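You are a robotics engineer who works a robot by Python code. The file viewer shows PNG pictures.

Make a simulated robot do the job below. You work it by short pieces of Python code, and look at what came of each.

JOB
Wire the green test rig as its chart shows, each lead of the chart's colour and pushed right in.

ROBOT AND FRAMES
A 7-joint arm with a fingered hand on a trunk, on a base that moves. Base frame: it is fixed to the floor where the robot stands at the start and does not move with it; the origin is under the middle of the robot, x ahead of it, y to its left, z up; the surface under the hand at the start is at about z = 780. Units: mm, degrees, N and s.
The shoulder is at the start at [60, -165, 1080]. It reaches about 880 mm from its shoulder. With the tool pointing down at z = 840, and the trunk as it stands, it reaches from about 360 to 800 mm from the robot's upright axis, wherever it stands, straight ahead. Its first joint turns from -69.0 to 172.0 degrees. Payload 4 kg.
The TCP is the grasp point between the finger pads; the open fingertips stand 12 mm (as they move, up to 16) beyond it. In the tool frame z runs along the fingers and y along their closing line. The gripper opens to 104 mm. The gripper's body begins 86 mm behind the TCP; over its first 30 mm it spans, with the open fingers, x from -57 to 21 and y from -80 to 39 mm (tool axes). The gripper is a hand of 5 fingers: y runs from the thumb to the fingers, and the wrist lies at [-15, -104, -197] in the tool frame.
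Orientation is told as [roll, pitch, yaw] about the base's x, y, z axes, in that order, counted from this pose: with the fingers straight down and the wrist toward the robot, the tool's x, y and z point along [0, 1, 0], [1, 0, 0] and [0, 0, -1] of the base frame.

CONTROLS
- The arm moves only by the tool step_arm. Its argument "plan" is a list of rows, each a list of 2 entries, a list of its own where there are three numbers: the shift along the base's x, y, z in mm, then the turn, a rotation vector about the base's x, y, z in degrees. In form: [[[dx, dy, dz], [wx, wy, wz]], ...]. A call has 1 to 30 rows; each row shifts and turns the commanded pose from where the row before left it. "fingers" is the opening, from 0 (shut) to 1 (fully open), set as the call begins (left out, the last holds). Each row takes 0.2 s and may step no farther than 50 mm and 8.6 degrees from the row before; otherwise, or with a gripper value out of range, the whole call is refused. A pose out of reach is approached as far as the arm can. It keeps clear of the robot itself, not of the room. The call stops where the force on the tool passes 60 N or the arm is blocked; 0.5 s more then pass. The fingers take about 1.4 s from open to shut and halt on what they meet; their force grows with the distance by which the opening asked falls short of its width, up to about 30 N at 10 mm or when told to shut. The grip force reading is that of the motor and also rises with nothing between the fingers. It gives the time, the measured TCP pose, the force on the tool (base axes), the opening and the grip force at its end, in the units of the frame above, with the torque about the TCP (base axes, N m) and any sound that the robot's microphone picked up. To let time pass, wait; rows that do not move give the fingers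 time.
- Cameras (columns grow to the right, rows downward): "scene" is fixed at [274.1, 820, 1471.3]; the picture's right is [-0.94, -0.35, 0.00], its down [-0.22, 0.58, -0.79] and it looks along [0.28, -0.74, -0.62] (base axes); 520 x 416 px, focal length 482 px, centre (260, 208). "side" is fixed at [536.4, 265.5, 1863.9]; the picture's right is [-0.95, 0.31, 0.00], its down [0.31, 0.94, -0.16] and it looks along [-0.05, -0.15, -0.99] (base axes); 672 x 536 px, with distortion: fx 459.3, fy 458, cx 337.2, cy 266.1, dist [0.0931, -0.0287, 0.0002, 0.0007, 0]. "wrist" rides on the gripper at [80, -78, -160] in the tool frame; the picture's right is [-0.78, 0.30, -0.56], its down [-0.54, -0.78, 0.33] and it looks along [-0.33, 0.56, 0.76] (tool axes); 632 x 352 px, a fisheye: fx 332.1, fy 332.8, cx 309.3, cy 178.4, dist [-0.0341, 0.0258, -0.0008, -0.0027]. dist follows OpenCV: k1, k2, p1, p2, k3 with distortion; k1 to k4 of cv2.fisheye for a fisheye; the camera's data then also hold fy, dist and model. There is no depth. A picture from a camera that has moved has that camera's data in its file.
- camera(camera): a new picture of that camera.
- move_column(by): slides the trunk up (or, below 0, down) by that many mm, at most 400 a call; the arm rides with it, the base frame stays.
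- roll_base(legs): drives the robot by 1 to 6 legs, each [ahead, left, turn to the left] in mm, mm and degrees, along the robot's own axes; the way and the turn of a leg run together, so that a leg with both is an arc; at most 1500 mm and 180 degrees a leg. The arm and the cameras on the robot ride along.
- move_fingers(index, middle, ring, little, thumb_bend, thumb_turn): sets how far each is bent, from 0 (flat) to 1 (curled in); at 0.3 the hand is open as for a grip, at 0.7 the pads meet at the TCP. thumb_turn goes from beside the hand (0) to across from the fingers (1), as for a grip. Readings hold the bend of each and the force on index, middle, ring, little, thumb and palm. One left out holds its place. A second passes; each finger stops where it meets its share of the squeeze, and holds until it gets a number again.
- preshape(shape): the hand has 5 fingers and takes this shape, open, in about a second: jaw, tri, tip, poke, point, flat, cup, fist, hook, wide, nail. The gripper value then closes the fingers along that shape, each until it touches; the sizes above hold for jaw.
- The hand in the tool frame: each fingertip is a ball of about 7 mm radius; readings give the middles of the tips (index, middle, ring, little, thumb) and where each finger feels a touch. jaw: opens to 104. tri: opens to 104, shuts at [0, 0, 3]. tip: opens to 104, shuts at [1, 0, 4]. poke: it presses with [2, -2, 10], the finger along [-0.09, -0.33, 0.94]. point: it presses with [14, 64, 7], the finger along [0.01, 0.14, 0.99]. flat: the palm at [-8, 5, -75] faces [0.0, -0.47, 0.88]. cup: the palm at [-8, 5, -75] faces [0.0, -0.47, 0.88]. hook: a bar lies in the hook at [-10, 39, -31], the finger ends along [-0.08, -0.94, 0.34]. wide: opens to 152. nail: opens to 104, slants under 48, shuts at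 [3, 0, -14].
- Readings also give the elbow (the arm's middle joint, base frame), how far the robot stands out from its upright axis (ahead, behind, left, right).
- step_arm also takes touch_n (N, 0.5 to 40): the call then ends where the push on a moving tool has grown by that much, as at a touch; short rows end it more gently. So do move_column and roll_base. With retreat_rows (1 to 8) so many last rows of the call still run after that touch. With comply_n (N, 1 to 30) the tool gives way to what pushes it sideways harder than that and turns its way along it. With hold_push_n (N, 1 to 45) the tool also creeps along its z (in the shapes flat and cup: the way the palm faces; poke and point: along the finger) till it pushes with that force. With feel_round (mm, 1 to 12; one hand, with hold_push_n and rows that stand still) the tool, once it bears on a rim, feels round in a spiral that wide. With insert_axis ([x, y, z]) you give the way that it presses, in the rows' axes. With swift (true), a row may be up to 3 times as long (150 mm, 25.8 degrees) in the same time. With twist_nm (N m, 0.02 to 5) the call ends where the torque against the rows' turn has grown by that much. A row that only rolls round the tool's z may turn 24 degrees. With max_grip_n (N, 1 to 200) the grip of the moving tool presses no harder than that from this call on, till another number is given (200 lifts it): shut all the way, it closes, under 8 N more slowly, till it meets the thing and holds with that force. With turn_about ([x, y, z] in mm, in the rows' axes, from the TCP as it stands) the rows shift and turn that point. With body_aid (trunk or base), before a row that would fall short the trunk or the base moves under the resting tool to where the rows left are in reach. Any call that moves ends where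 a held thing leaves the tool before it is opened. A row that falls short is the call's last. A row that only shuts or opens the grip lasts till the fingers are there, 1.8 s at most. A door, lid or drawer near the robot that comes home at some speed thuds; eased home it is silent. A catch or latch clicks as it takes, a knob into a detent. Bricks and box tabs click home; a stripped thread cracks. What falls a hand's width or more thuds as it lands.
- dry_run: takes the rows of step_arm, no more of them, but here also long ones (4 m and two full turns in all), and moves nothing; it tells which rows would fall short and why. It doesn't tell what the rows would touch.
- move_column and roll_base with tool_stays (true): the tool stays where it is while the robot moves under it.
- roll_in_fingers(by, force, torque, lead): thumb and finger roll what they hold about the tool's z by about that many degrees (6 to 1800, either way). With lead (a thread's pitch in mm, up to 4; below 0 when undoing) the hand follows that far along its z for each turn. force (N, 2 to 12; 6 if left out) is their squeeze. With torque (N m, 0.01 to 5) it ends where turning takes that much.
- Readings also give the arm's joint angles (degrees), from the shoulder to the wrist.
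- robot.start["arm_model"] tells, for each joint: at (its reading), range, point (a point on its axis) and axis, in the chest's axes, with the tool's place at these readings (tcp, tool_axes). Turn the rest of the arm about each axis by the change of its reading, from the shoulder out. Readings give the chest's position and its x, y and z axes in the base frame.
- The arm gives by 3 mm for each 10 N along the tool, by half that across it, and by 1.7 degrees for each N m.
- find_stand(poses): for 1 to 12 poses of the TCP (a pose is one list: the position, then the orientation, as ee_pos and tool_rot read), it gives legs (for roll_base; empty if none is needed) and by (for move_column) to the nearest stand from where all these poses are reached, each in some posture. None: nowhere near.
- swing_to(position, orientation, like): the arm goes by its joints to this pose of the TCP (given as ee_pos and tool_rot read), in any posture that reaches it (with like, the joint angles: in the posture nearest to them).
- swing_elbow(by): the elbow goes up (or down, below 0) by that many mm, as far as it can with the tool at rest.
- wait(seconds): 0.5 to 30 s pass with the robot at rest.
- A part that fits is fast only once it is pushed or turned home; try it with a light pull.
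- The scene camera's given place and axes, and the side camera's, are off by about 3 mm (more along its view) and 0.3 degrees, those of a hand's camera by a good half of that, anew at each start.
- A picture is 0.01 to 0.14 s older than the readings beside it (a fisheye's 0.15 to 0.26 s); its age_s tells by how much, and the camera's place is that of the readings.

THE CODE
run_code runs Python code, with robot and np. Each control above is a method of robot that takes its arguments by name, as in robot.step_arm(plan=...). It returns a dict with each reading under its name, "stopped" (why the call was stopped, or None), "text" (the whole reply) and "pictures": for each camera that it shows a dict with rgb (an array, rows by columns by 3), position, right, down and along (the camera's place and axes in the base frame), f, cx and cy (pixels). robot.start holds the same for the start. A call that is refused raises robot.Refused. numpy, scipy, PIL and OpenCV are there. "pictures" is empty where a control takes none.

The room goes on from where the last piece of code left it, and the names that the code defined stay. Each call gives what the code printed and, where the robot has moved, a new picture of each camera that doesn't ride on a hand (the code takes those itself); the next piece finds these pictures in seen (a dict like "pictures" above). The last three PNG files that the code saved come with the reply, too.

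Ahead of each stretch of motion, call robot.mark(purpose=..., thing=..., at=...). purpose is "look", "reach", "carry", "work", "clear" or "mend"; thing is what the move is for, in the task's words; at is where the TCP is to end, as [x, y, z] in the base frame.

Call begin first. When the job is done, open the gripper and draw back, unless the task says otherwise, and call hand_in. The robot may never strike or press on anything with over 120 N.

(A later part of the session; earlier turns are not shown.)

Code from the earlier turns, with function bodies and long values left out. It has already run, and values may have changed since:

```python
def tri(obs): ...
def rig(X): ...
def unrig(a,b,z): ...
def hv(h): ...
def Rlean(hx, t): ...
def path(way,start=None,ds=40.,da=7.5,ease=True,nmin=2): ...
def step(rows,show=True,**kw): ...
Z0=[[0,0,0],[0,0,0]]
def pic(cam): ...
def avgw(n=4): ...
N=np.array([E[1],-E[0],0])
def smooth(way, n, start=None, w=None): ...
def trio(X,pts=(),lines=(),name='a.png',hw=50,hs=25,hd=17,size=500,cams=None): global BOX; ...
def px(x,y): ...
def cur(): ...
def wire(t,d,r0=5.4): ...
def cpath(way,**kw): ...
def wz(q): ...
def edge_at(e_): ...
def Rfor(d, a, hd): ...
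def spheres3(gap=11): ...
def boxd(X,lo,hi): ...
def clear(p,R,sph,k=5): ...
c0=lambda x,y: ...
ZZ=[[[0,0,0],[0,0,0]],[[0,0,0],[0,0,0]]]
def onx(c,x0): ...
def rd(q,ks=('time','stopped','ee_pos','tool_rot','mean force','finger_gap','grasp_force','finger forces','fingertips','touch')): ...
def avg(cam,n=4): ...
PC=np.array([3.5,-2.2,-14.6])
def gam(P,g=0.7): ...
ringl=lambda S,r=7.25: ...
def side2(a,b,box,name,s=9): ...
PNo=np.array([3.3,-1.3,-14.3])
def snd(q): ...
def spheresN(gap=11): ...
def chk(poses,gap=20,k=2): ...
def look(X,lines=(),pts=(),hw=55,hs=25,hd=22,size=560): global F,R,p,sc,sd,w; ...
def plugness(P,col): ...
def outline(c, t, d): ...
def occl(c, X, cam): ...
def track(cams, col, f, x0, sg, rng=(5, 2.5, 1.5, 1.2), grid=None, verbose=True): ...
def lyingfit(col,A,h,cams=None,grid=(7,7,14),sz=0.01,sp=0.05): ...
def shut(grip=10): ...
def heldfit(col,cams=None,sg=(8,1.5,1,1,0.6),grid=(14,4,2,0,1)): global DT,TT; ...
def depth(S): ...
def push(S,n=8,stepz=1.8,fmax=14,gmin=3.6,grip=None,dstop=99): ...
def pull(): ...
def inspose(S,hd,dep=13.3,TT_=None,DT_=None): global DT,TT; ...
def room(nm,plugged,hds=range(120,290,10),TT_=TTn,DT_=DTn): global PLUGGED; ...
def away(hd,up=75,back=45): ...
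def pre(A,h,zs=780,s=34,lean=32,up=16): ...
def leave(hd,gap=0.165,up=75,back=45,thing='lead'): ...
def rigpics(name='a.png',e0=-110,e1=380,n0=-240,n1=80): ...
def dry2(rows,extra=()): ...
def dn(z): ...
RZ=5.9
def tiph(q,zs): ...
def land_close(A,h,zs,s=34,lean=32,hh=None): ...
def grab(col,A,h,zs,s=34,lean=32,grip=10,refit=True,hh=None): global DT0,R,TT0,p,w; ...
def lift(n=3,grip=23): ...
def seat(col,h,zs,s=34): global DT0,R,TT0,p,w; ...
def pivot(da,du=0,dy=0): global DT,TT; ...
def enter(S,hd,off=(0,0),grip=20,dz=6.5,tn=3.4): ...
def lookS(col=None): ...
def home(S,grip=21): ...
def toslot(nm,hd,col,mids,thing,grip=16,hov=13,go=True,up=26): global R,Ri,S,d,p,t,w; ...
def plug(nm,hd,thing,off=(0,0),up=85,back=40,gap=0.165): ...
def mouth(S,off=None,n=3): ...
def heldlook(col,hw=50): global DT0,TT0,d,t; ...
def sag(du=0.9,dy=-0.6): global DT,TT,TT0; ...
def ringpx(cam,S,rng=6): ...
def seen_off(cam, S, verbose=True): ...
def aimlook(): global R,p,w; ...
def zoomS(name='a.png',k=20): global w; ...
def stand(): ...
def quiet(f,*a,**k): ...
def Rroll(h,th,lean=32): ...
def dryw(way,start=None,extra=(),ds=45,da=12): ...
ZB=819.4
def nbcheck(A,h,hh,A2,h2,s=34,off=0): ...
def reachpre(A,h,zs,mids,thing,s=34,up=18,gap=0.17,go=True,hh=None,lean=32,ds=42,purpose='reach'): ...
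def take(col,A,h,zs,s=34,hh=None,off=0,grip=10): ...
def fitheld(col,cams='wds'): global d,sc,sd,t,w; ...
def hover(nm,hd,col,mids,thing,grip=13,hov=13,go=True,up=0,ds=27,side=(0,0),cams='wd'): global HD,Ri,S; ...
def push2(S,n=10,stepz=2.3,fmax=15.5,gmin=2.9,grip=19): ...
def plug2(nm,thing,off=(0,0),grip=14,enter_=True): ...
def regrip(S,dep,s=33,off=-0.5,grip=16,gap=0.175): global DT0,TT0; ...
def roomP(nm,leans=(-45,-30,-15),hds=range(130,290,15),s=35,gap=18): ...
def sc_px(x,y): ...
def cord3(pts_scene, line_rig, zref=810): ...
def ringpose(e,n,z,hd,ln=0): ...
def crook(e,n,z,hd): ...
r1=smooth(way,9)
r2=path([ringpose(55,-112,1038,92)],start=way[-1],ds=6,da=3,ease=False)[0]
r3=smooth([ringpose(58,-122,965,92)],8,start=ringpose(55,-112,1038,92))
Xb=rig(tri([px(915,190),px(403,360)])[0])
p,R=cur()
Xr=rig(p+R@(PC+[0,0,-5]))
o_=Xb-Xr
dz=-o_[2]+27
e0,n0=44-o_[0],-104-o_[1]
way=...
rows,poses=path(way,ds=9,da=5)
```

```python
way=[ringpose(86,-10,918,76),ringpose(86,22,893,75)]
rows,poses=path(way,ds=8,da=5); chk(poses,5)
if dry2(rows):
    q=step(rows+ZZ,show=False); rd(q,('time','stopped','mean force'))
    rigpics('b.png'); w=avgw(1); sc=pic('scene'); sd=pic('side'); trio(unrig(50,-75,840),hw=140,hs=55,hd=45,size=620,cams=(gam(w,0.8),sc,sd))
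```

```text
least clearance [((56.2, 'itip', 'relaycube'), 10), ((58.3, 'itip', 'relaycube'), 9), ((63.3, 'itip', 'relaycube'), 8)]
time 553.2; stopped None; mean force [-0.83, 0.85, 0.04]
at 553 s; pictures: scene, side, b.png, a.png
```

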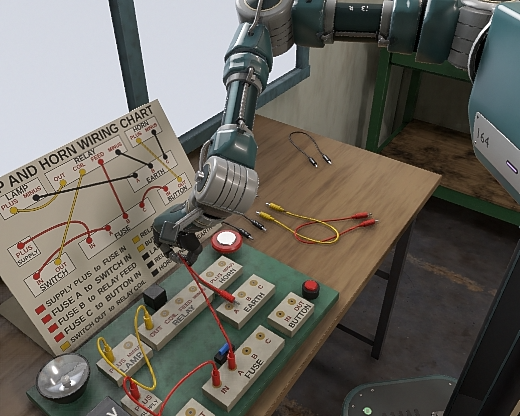

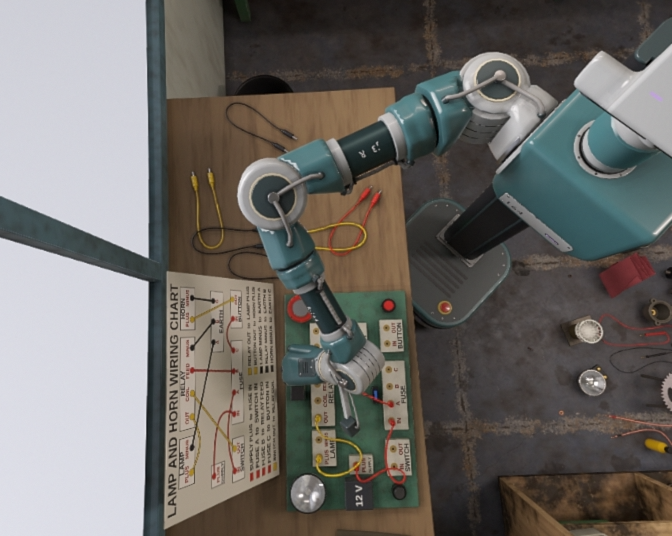

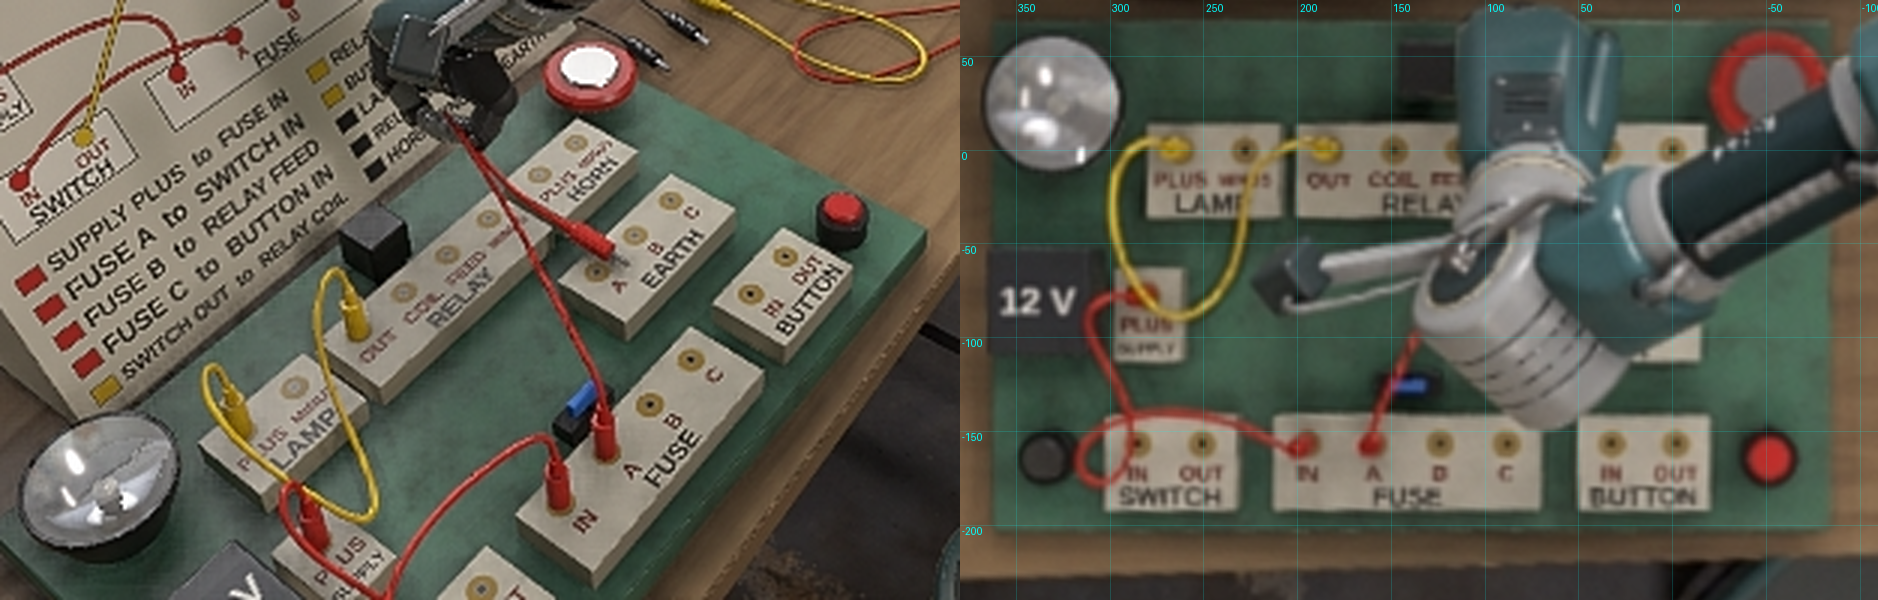

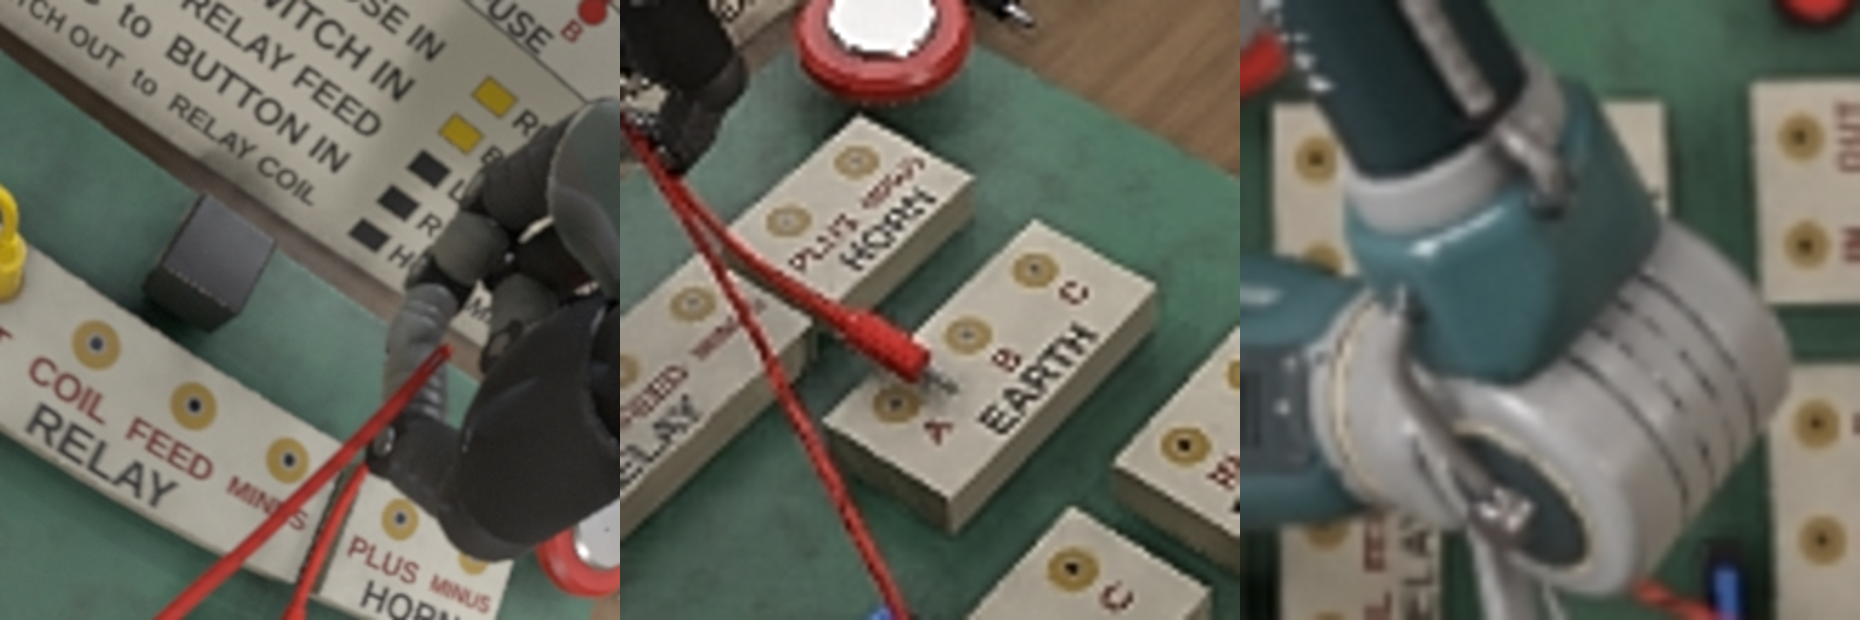

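```python
way=[ringpose(84,17,850,75)]
rows,poses=path(way,ds=8,da=5); chk(poses,25)
q=step(rows+ZZ,show=False); rd(q,('time','stopped','mean force'))
rigpics('b.png'); w=avgw(1); sc=pic('scene'); sd=pic('side'); trio(unrig(50,-75,840),hw=140,hs=55,hd=45,size=620,cams=(gam(w,0.8),sc,sd))
```

```text
least clearance [((18.0, 'ttip', 'RELAY'), 6), ((22.0, 'ttip', 'RELAY'), 5), ((31.0, 'ttip', 'RELAY'), 4)]
time 554.9; stopped None; mean force [0.27, 0.4, 0.22]
at 557 s; pictures: scene, side, b.png, a.png
```

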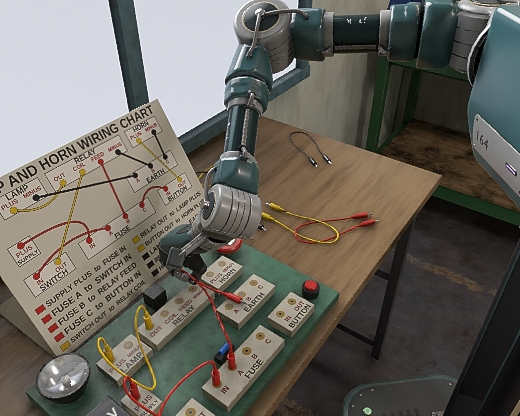

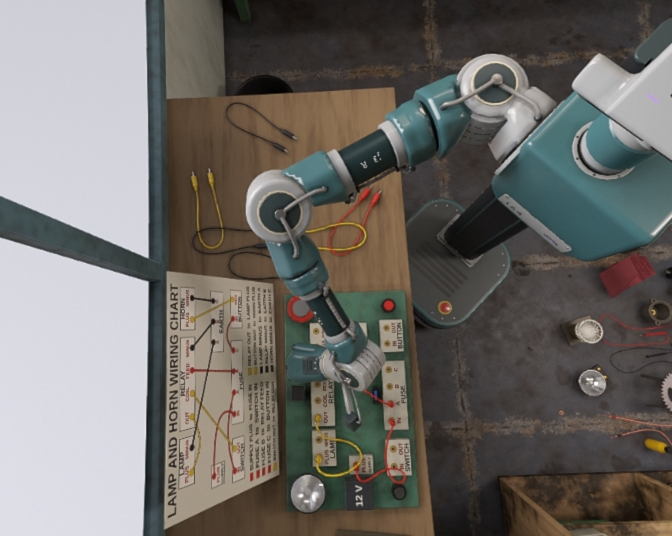

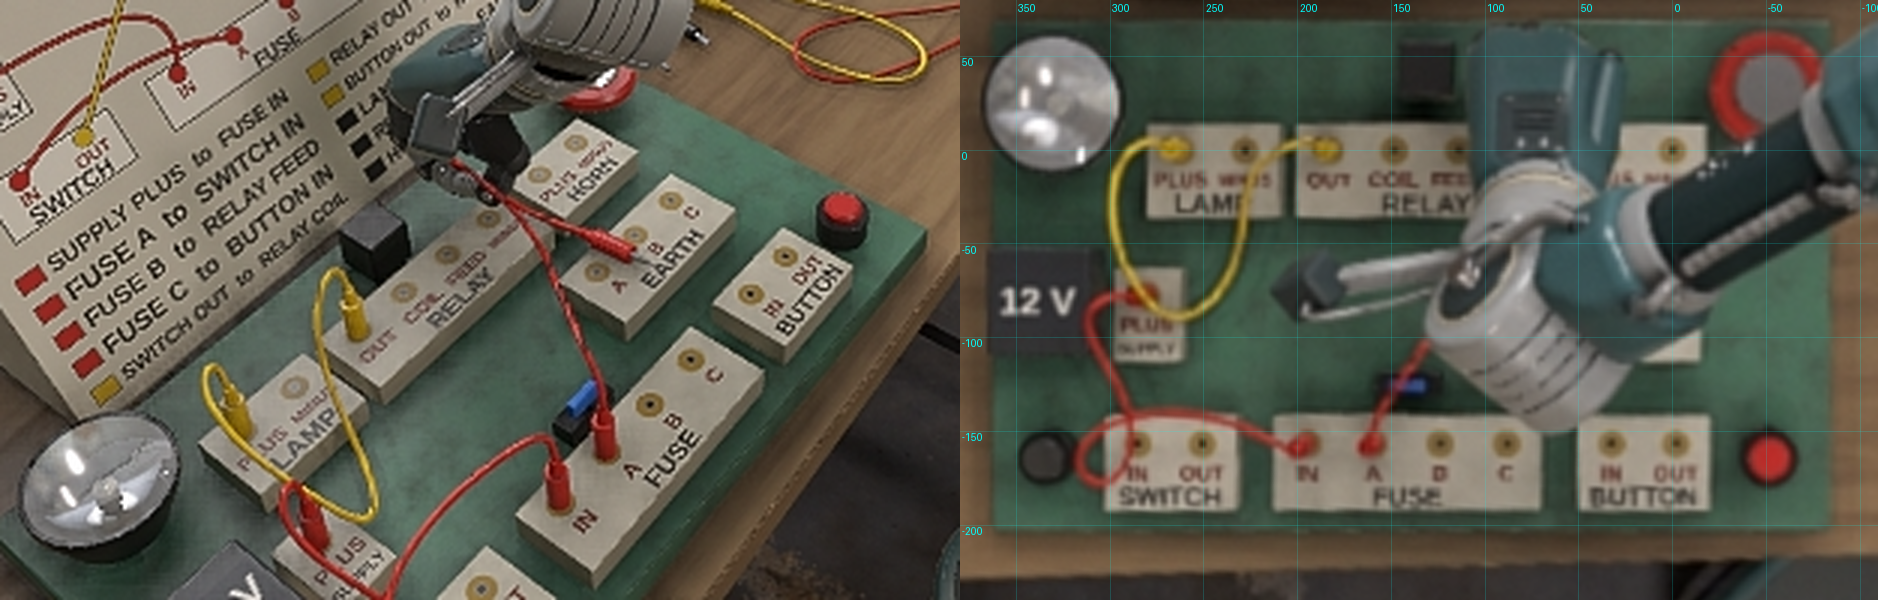

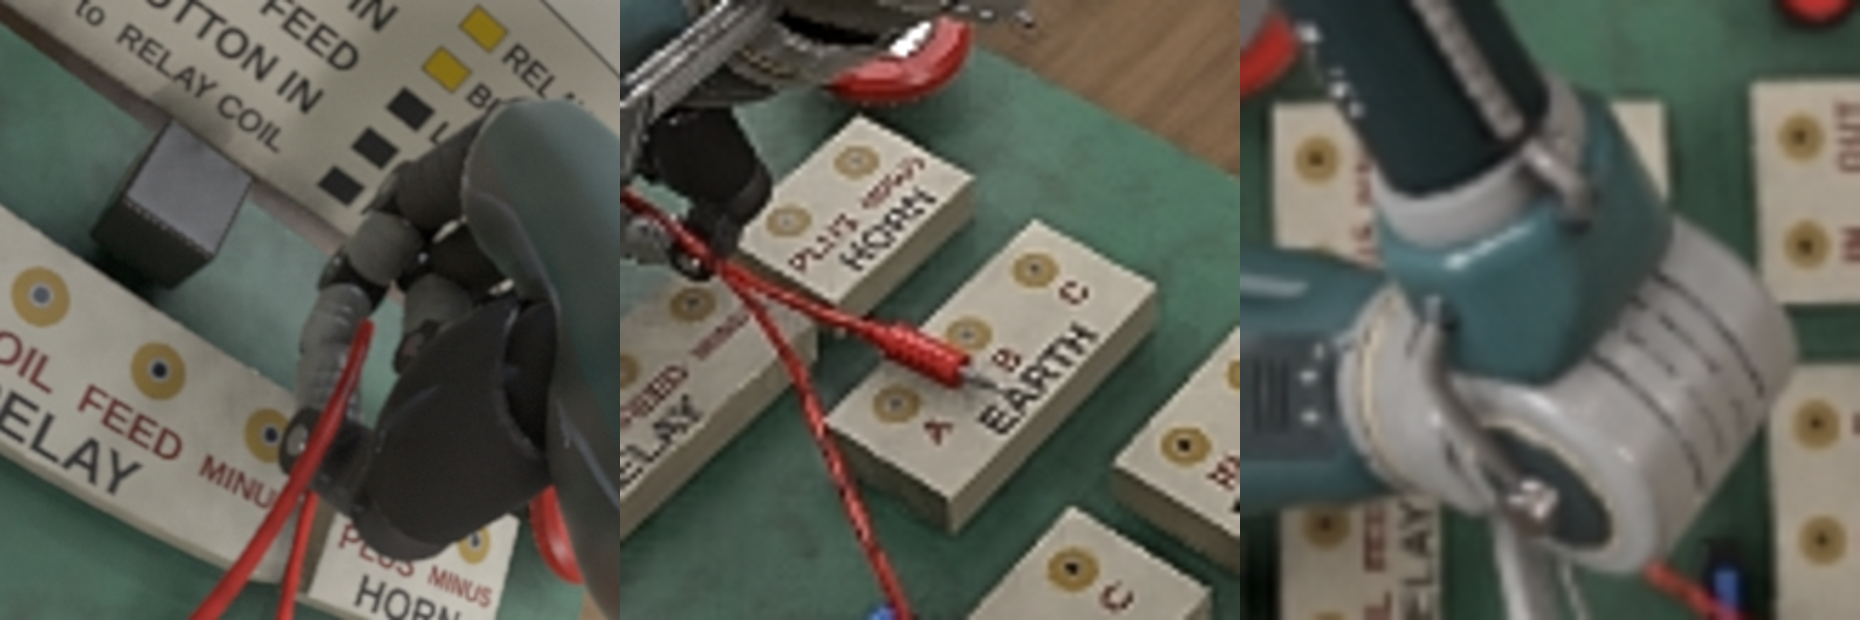

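```python
p,R=cur(); robot.mark(purpose='clear',thing='red lead, cord',at=(p+[0,0,60]).tolist())
q=step(dn(3)+[Z0],fingers=0.07,show=False); q=step([Z0]*2,fingers=0.3,show=False)
q=step([[(-2*N+[0,0,4]).tolist(),[0,0,0]],[(-2*N+[0,0,8]).tolist(),[0,0,0]]]+dn(-12)*2+ZZ,show=False); rd(q,('time','stopped','mean force'))
rigpics('b.png'); w=avgw(1); sc=pic('scene'); sd=pic('side'); trio(unrig(60,-40,840),hw=140,hs=65,hd=45,size=620,cams=(gam(w,0.8),sc,sd))
```

```text
time 560.6; stopped None; mean force [-0.16, -0.34, 0.32]
at 561 s; pictures: scene, side, b.png, a.png
```

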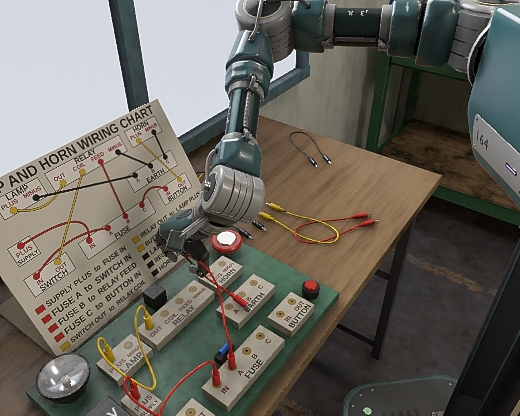

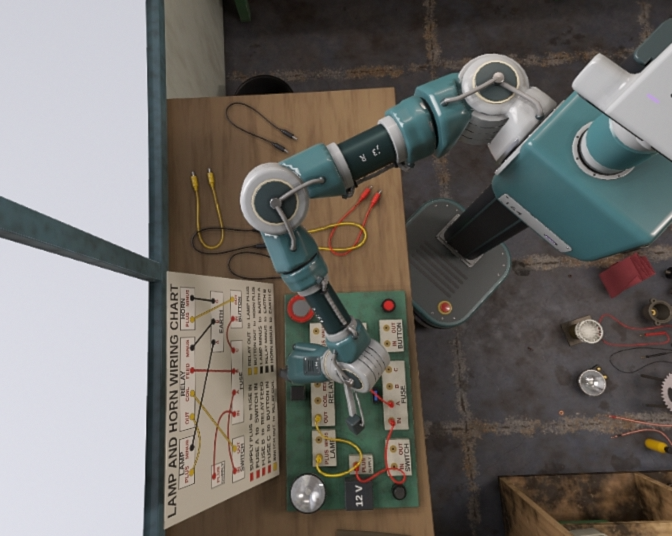

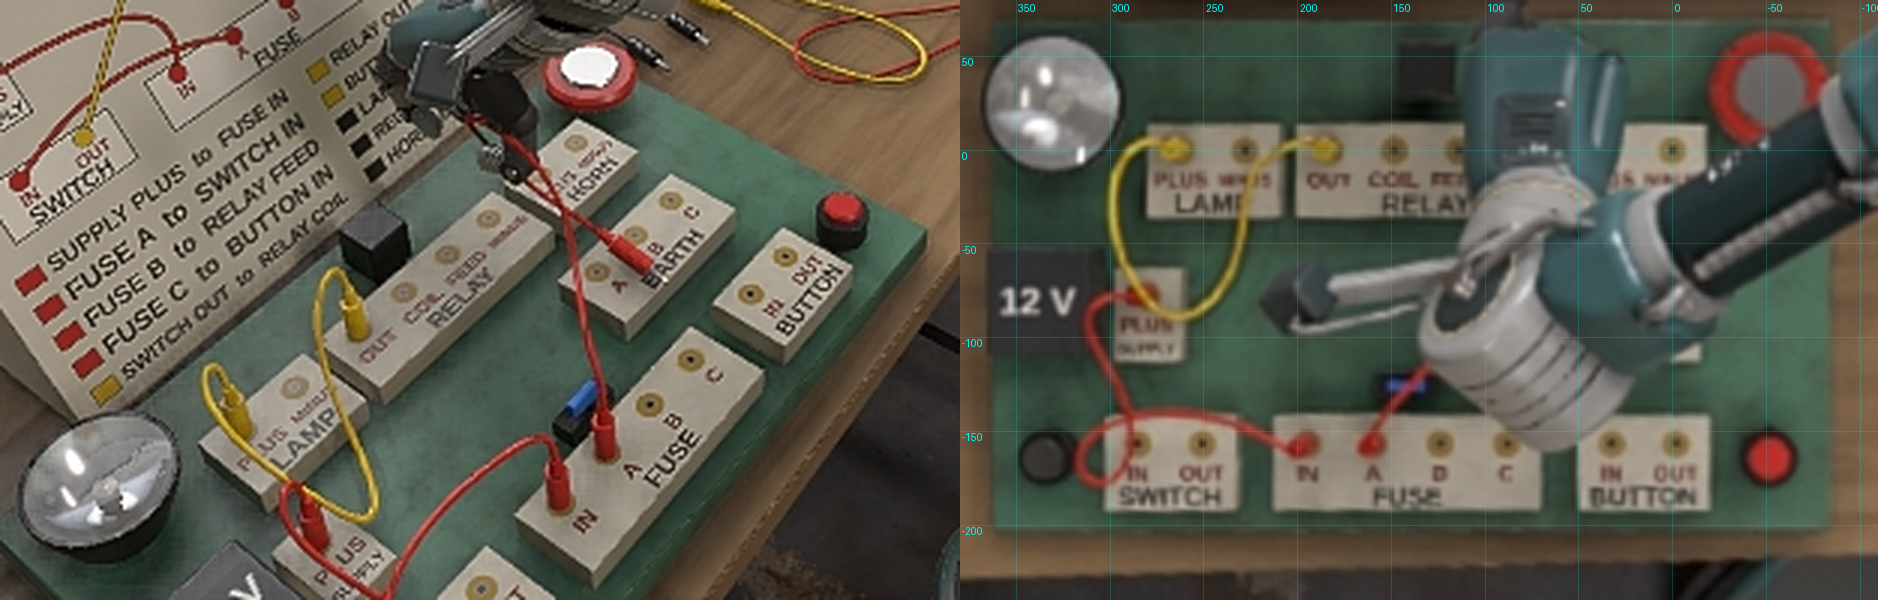

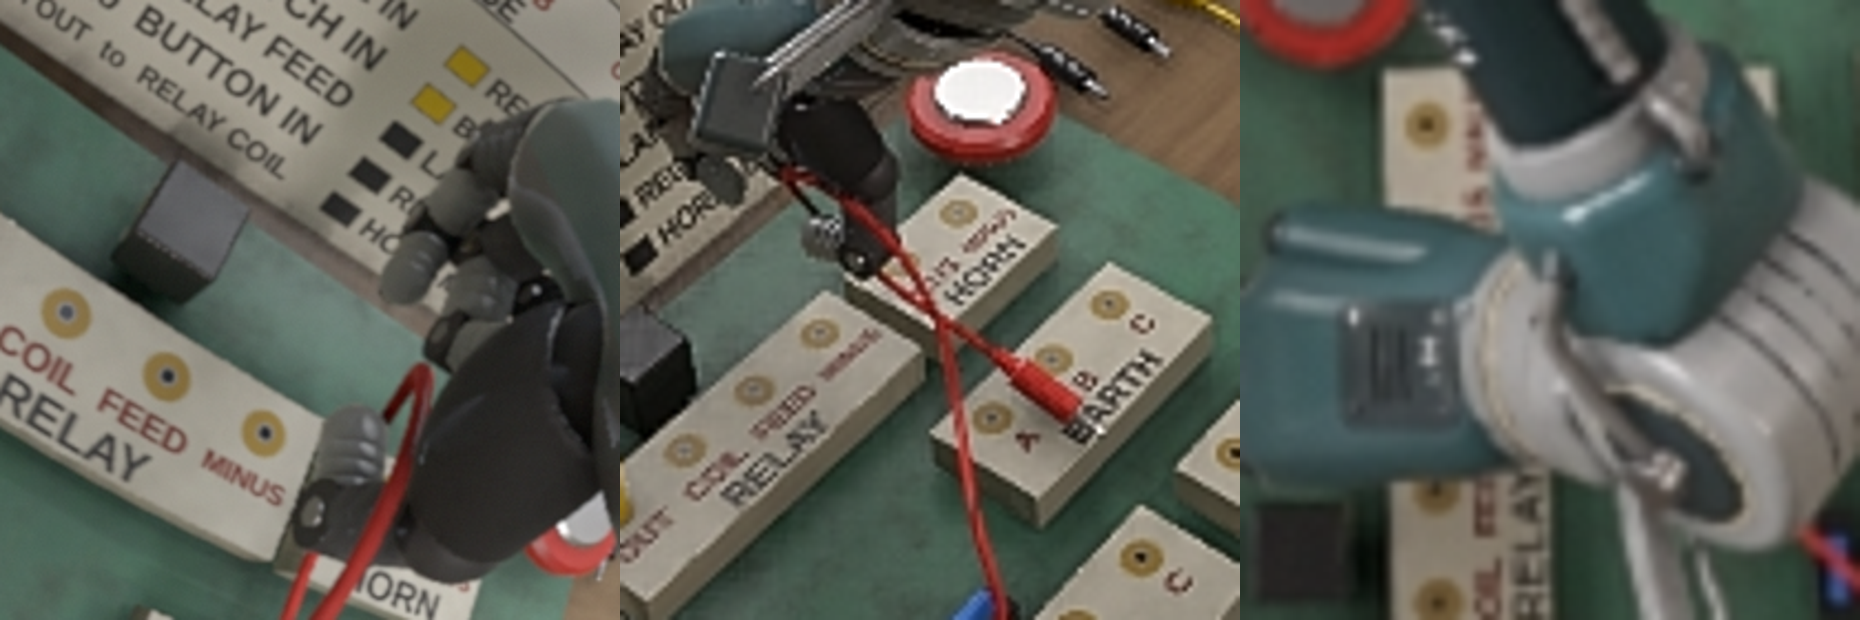

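```python
q=step([[(4*N+[0,0,0]).tolist(),[0,0,0]]]*3+[[(1*N+[0,0,4]).tolist(),[0,0,0]]]*2,fingers=0.72,show=False)
q=step(dn(-7)*4+ZZ,show=False); rd(q,('time','stopped','mean force','fingertips'))
rigpics('b.png'); w=avgw(1); sc=pic('scene'); sd=pic('side'); trio(unrig(60,-40,850),hw=140,hs=65,hd=45,size=620,cams=(gam(w,0.8),sc,sd))
```

```text
time 563.4; stopped None; mean force [0.01, 0.08, 0.6]; fingertips [[-0.7, 44.1, 4.4], [-9.2, -3.0, -48.3], [-25.3, -7.1, -55.4], [-36.1, -7.2, -62.3], [-0.4, -46.0, 3.1]]
at 564 s; pictures: scene, side, b.png, a.png
```

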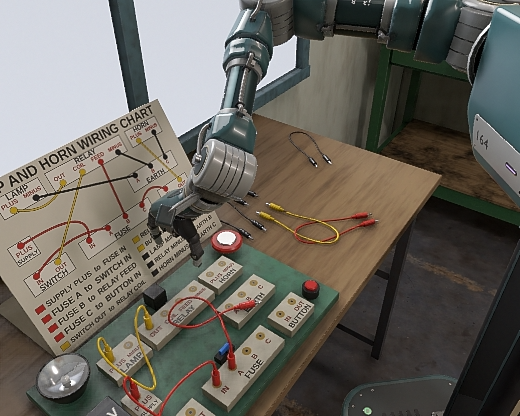

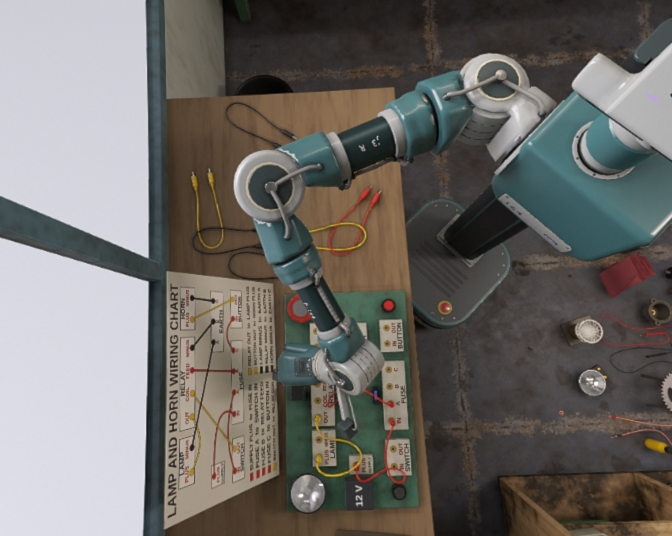

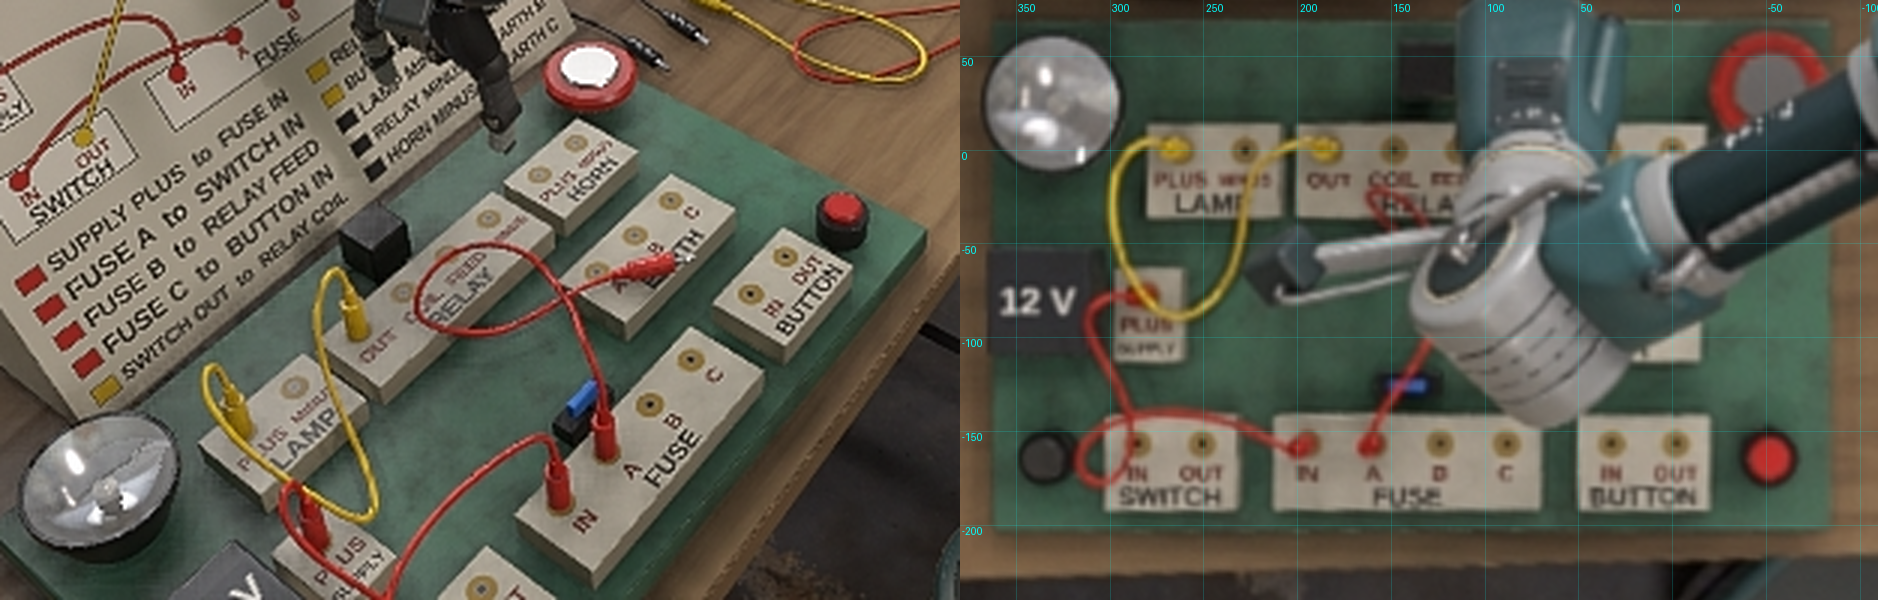

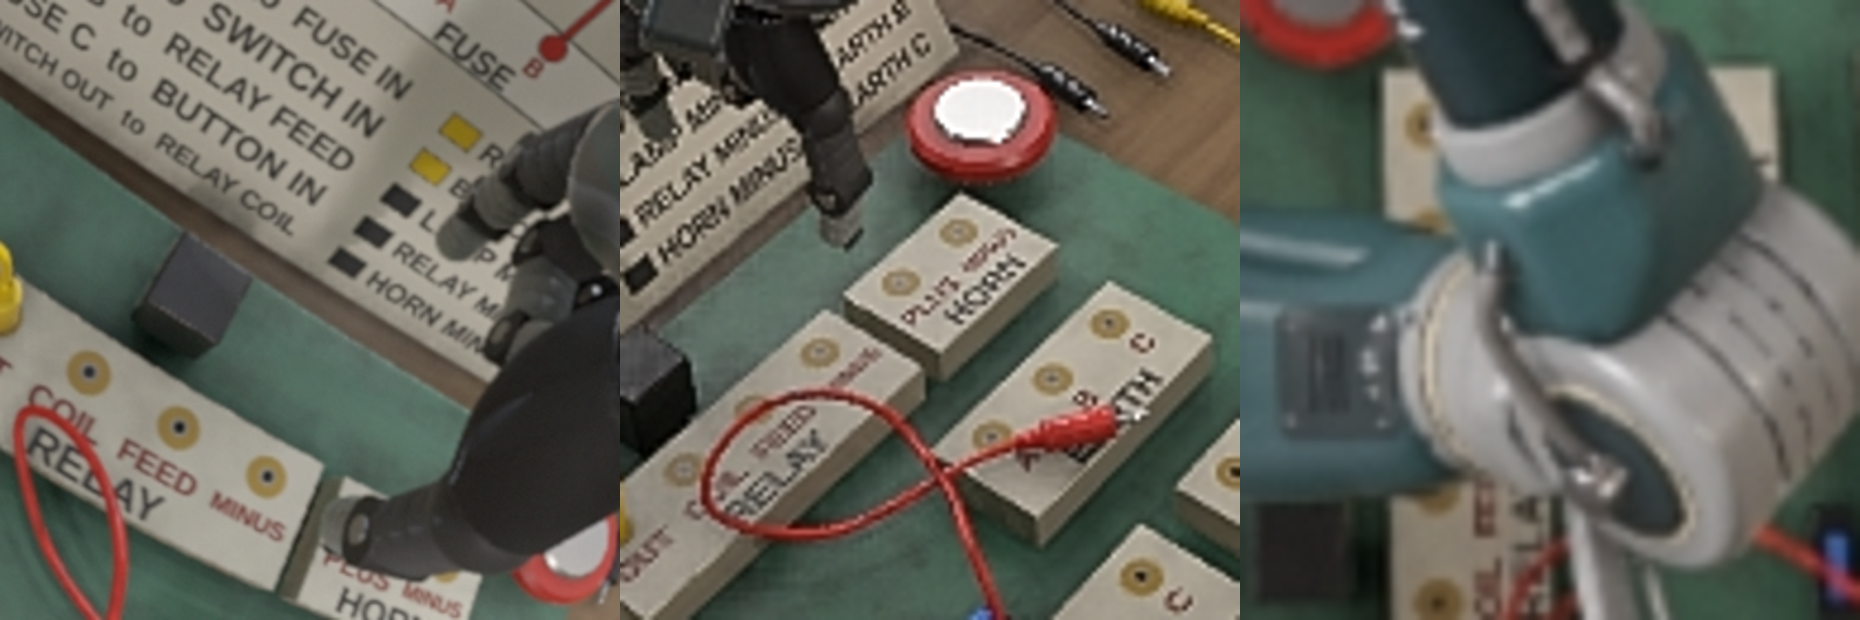

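```python
sc=avg('scene',5); A,h=lyingfit('R',unrig(28,-114,ZB+RZ),225,cams=[sc],grid=(6,6,12)); print(rig(A),h)
G=A-34*hv(h); Rg=Rlean(h,32); pg=np.r_[G[:2],ZB+8.5]-Rg@PNo
for k,(c_,r_) in spheresN(18).items():
    if k in('iPIP','mPIP','rPIP','lPIP','lMCP','iMCP','palm1','tIP'): print(k,rig(pg+Rg@np.array(c_,float)).round(),end='; ')
goal=pg+[0,0,26]+22*hv(h)
way=[(unrig(45,-40,945),Rlean(120,8)),(unrig(0,-110,925),Rlean(190,25)),(goal,Rg)]
rows,poses=path(way,ds=35,da=7.8); chk(poses,30); print(len(rows))
if dry2(rows,[[(pg-goal).tolist(),[0,0,0]]]):
    robot.mark(purpose='reach',thing='red lead, second plug',at=pg.tolist())
    q=step(rows+ZZ,fingers=0.175,show=False); rd(q,('time','stopped','mean force','joint angles'))
    w=avgw(3); A,h=lyingfit('R',A,h,cams=[w],grid=(6,6,10)); print(rig(A),h); rigpics('b.png')
    look(A-25*hv(h),lines=wire(A,hv(h),6),hw=80,hs=40,hd=35,size=620)
```

```text
edges [32] rms 0.53 x [-1.15  3.84 -8.83 -0.    0.  ] sd [0.67 0.42 1.87 0.01 0.05]
[  33.13 -120.3   825.3 ] 216.17413420871114
iPIP [  94. -127.  845.]; iMCP [ 104. -104.  891.]; tIP [ 40. -67. 833.]; mPIP [  99. -114.  838.]; rPIP [ 112. -102.  833.]; lPIP [122. -84. 831.]; lMCP [138. -67. 864.]; palm1 [117. -32. 881.]; least clearance [((26.9, 'ttip', 'EARTH'), 19), ((38.7, 'ttip', 'EARTH'), 18), ((67.7, 'ttip', 'EARTH'), 17)]
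19
time 568.0; stopped None; mean force [0.26, 0.3, -0.12]; joint angles [75.0, 28.9, -104.9, 75.2, 134.0, -69.0, -58.9]
edges [4] rms 0.21 x [-0.04 -0.33  4.99 -0.    0.  ] sd [9.99 0.52 2.79 0.01 0.05]
[  31.6  -118.09  825.3 ] 221.16462642426927
at 568 s; pictures: scene, side, b.png, a.png
```

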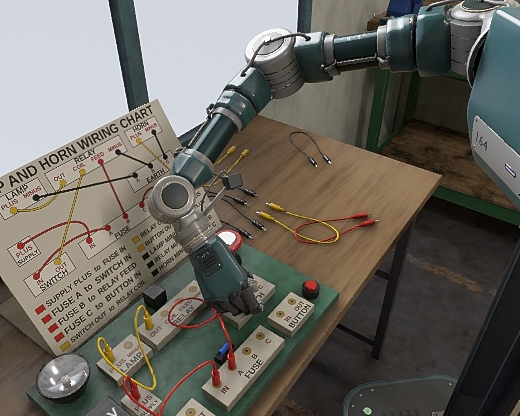

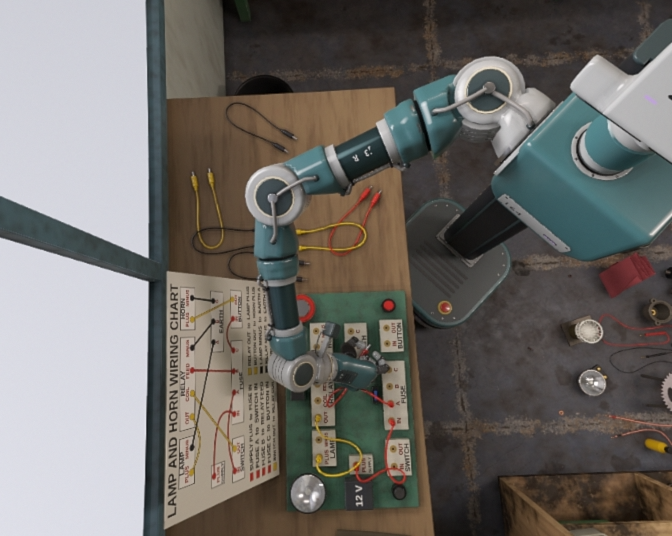

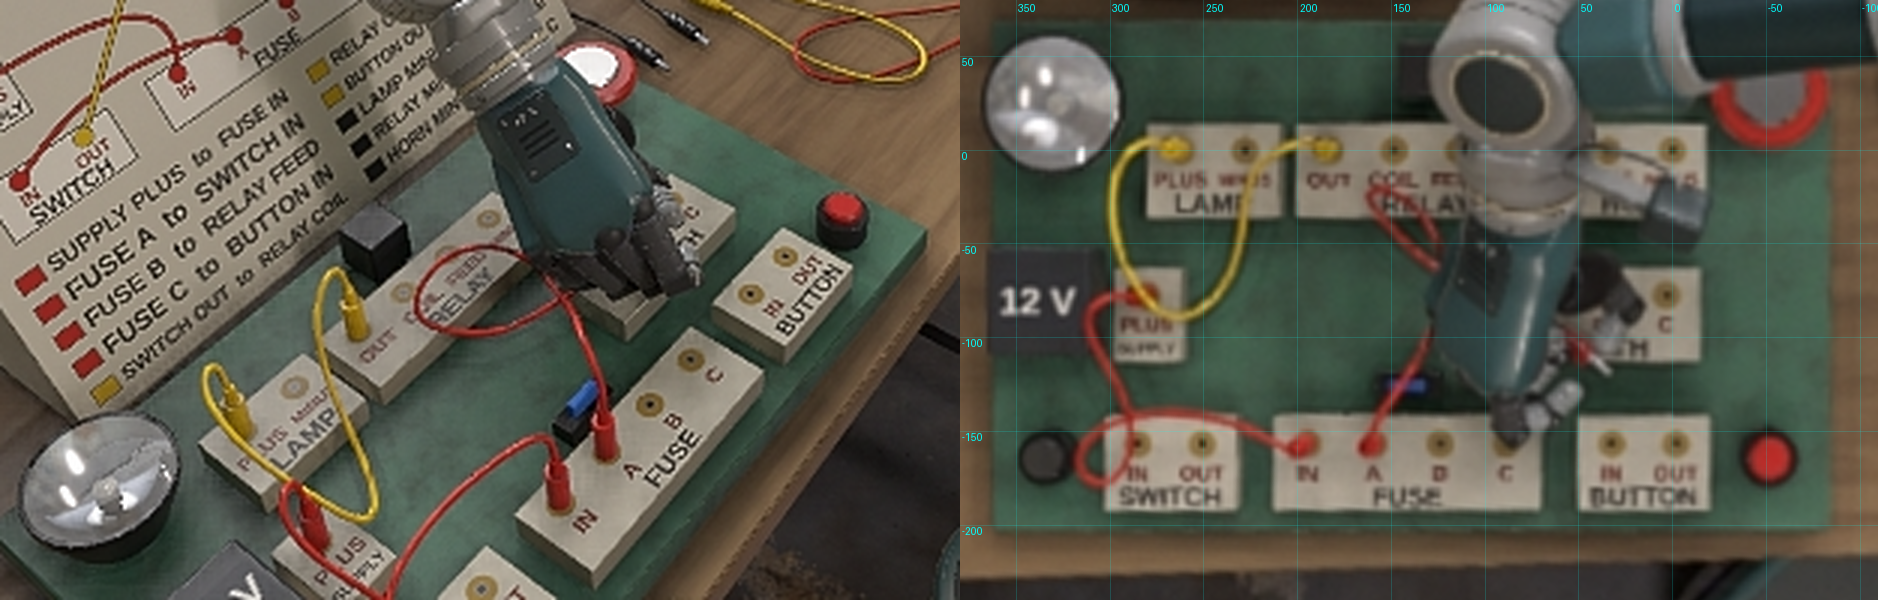

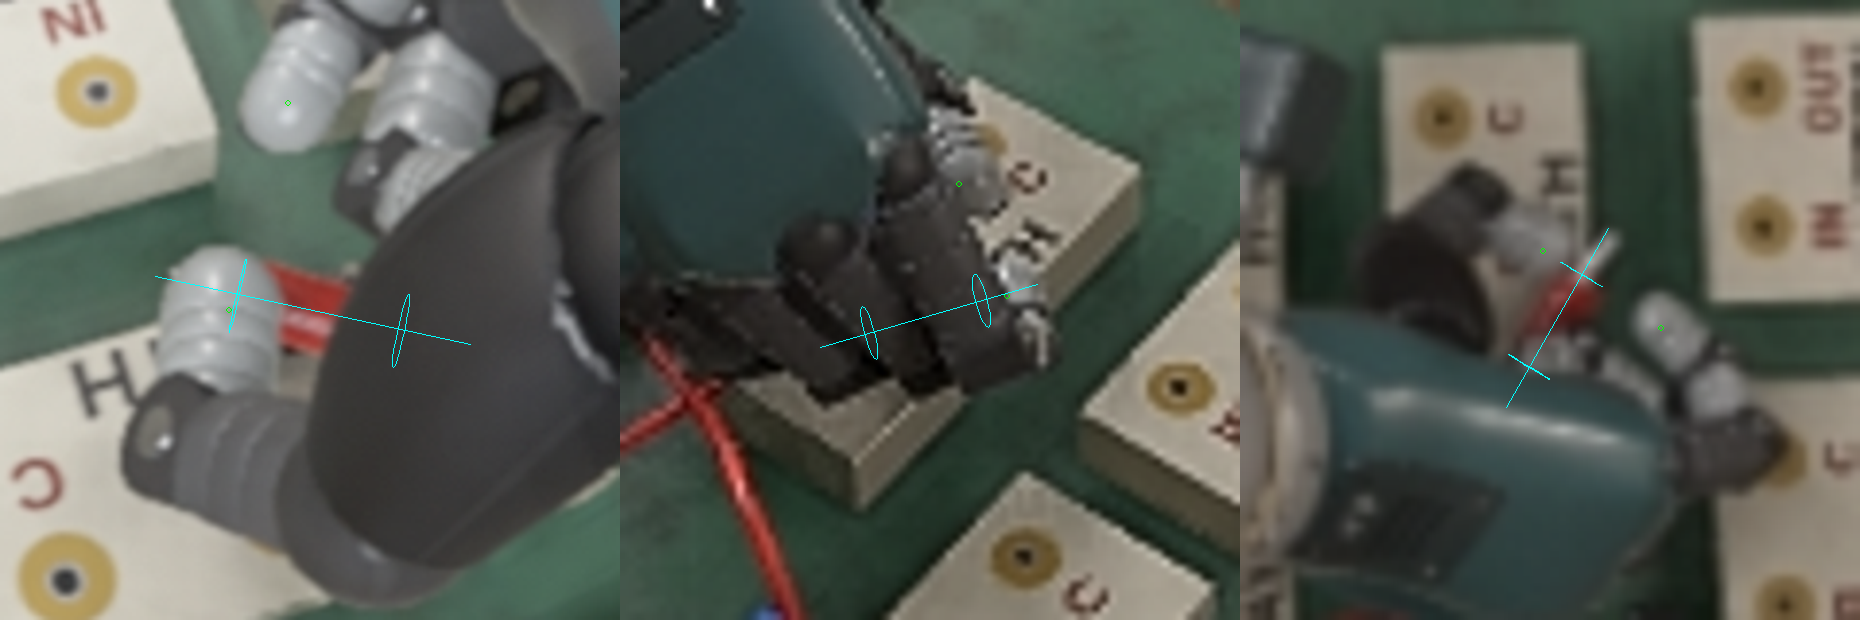

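```python
A,h=unrig(32.8,-120,ZB+RZ),217
G=A-34*hv(h); Rg=Rlean(h,32); pg=np.r_[G[:2],ZB+8.5+13]-Rg@PNo
q=step(path([(pg,Rg)],ds=7)[0]+ZZ,show=False); rd(q,('mean force','finger forces'))
w=avgw(3); A,h=lyingfit('R',A,h,cams=[w],grid=(6,6,10)); print(rig(A),h); rigpics('b.png')
look(A-25*hv(h),lines=wire(A,hv(h),6),hw=70,hs=40,hd=35,size=620)
```

```text
mean force [-0.28, -0.13, 0.15]; finger forces [0.0, 0.0, 0.0, 0.0, 0.1, 0.0]
edges [17] rms 0.71 x [-0.92 -1.83  0.09 -0.    0.  ] sd [0.15 0.1  0.76 0.01 0.05]
[  32.42 -117.94  825.3 ] 217.09442797519236
at 569 s; pictures: scene, side, b.png, a.png
```

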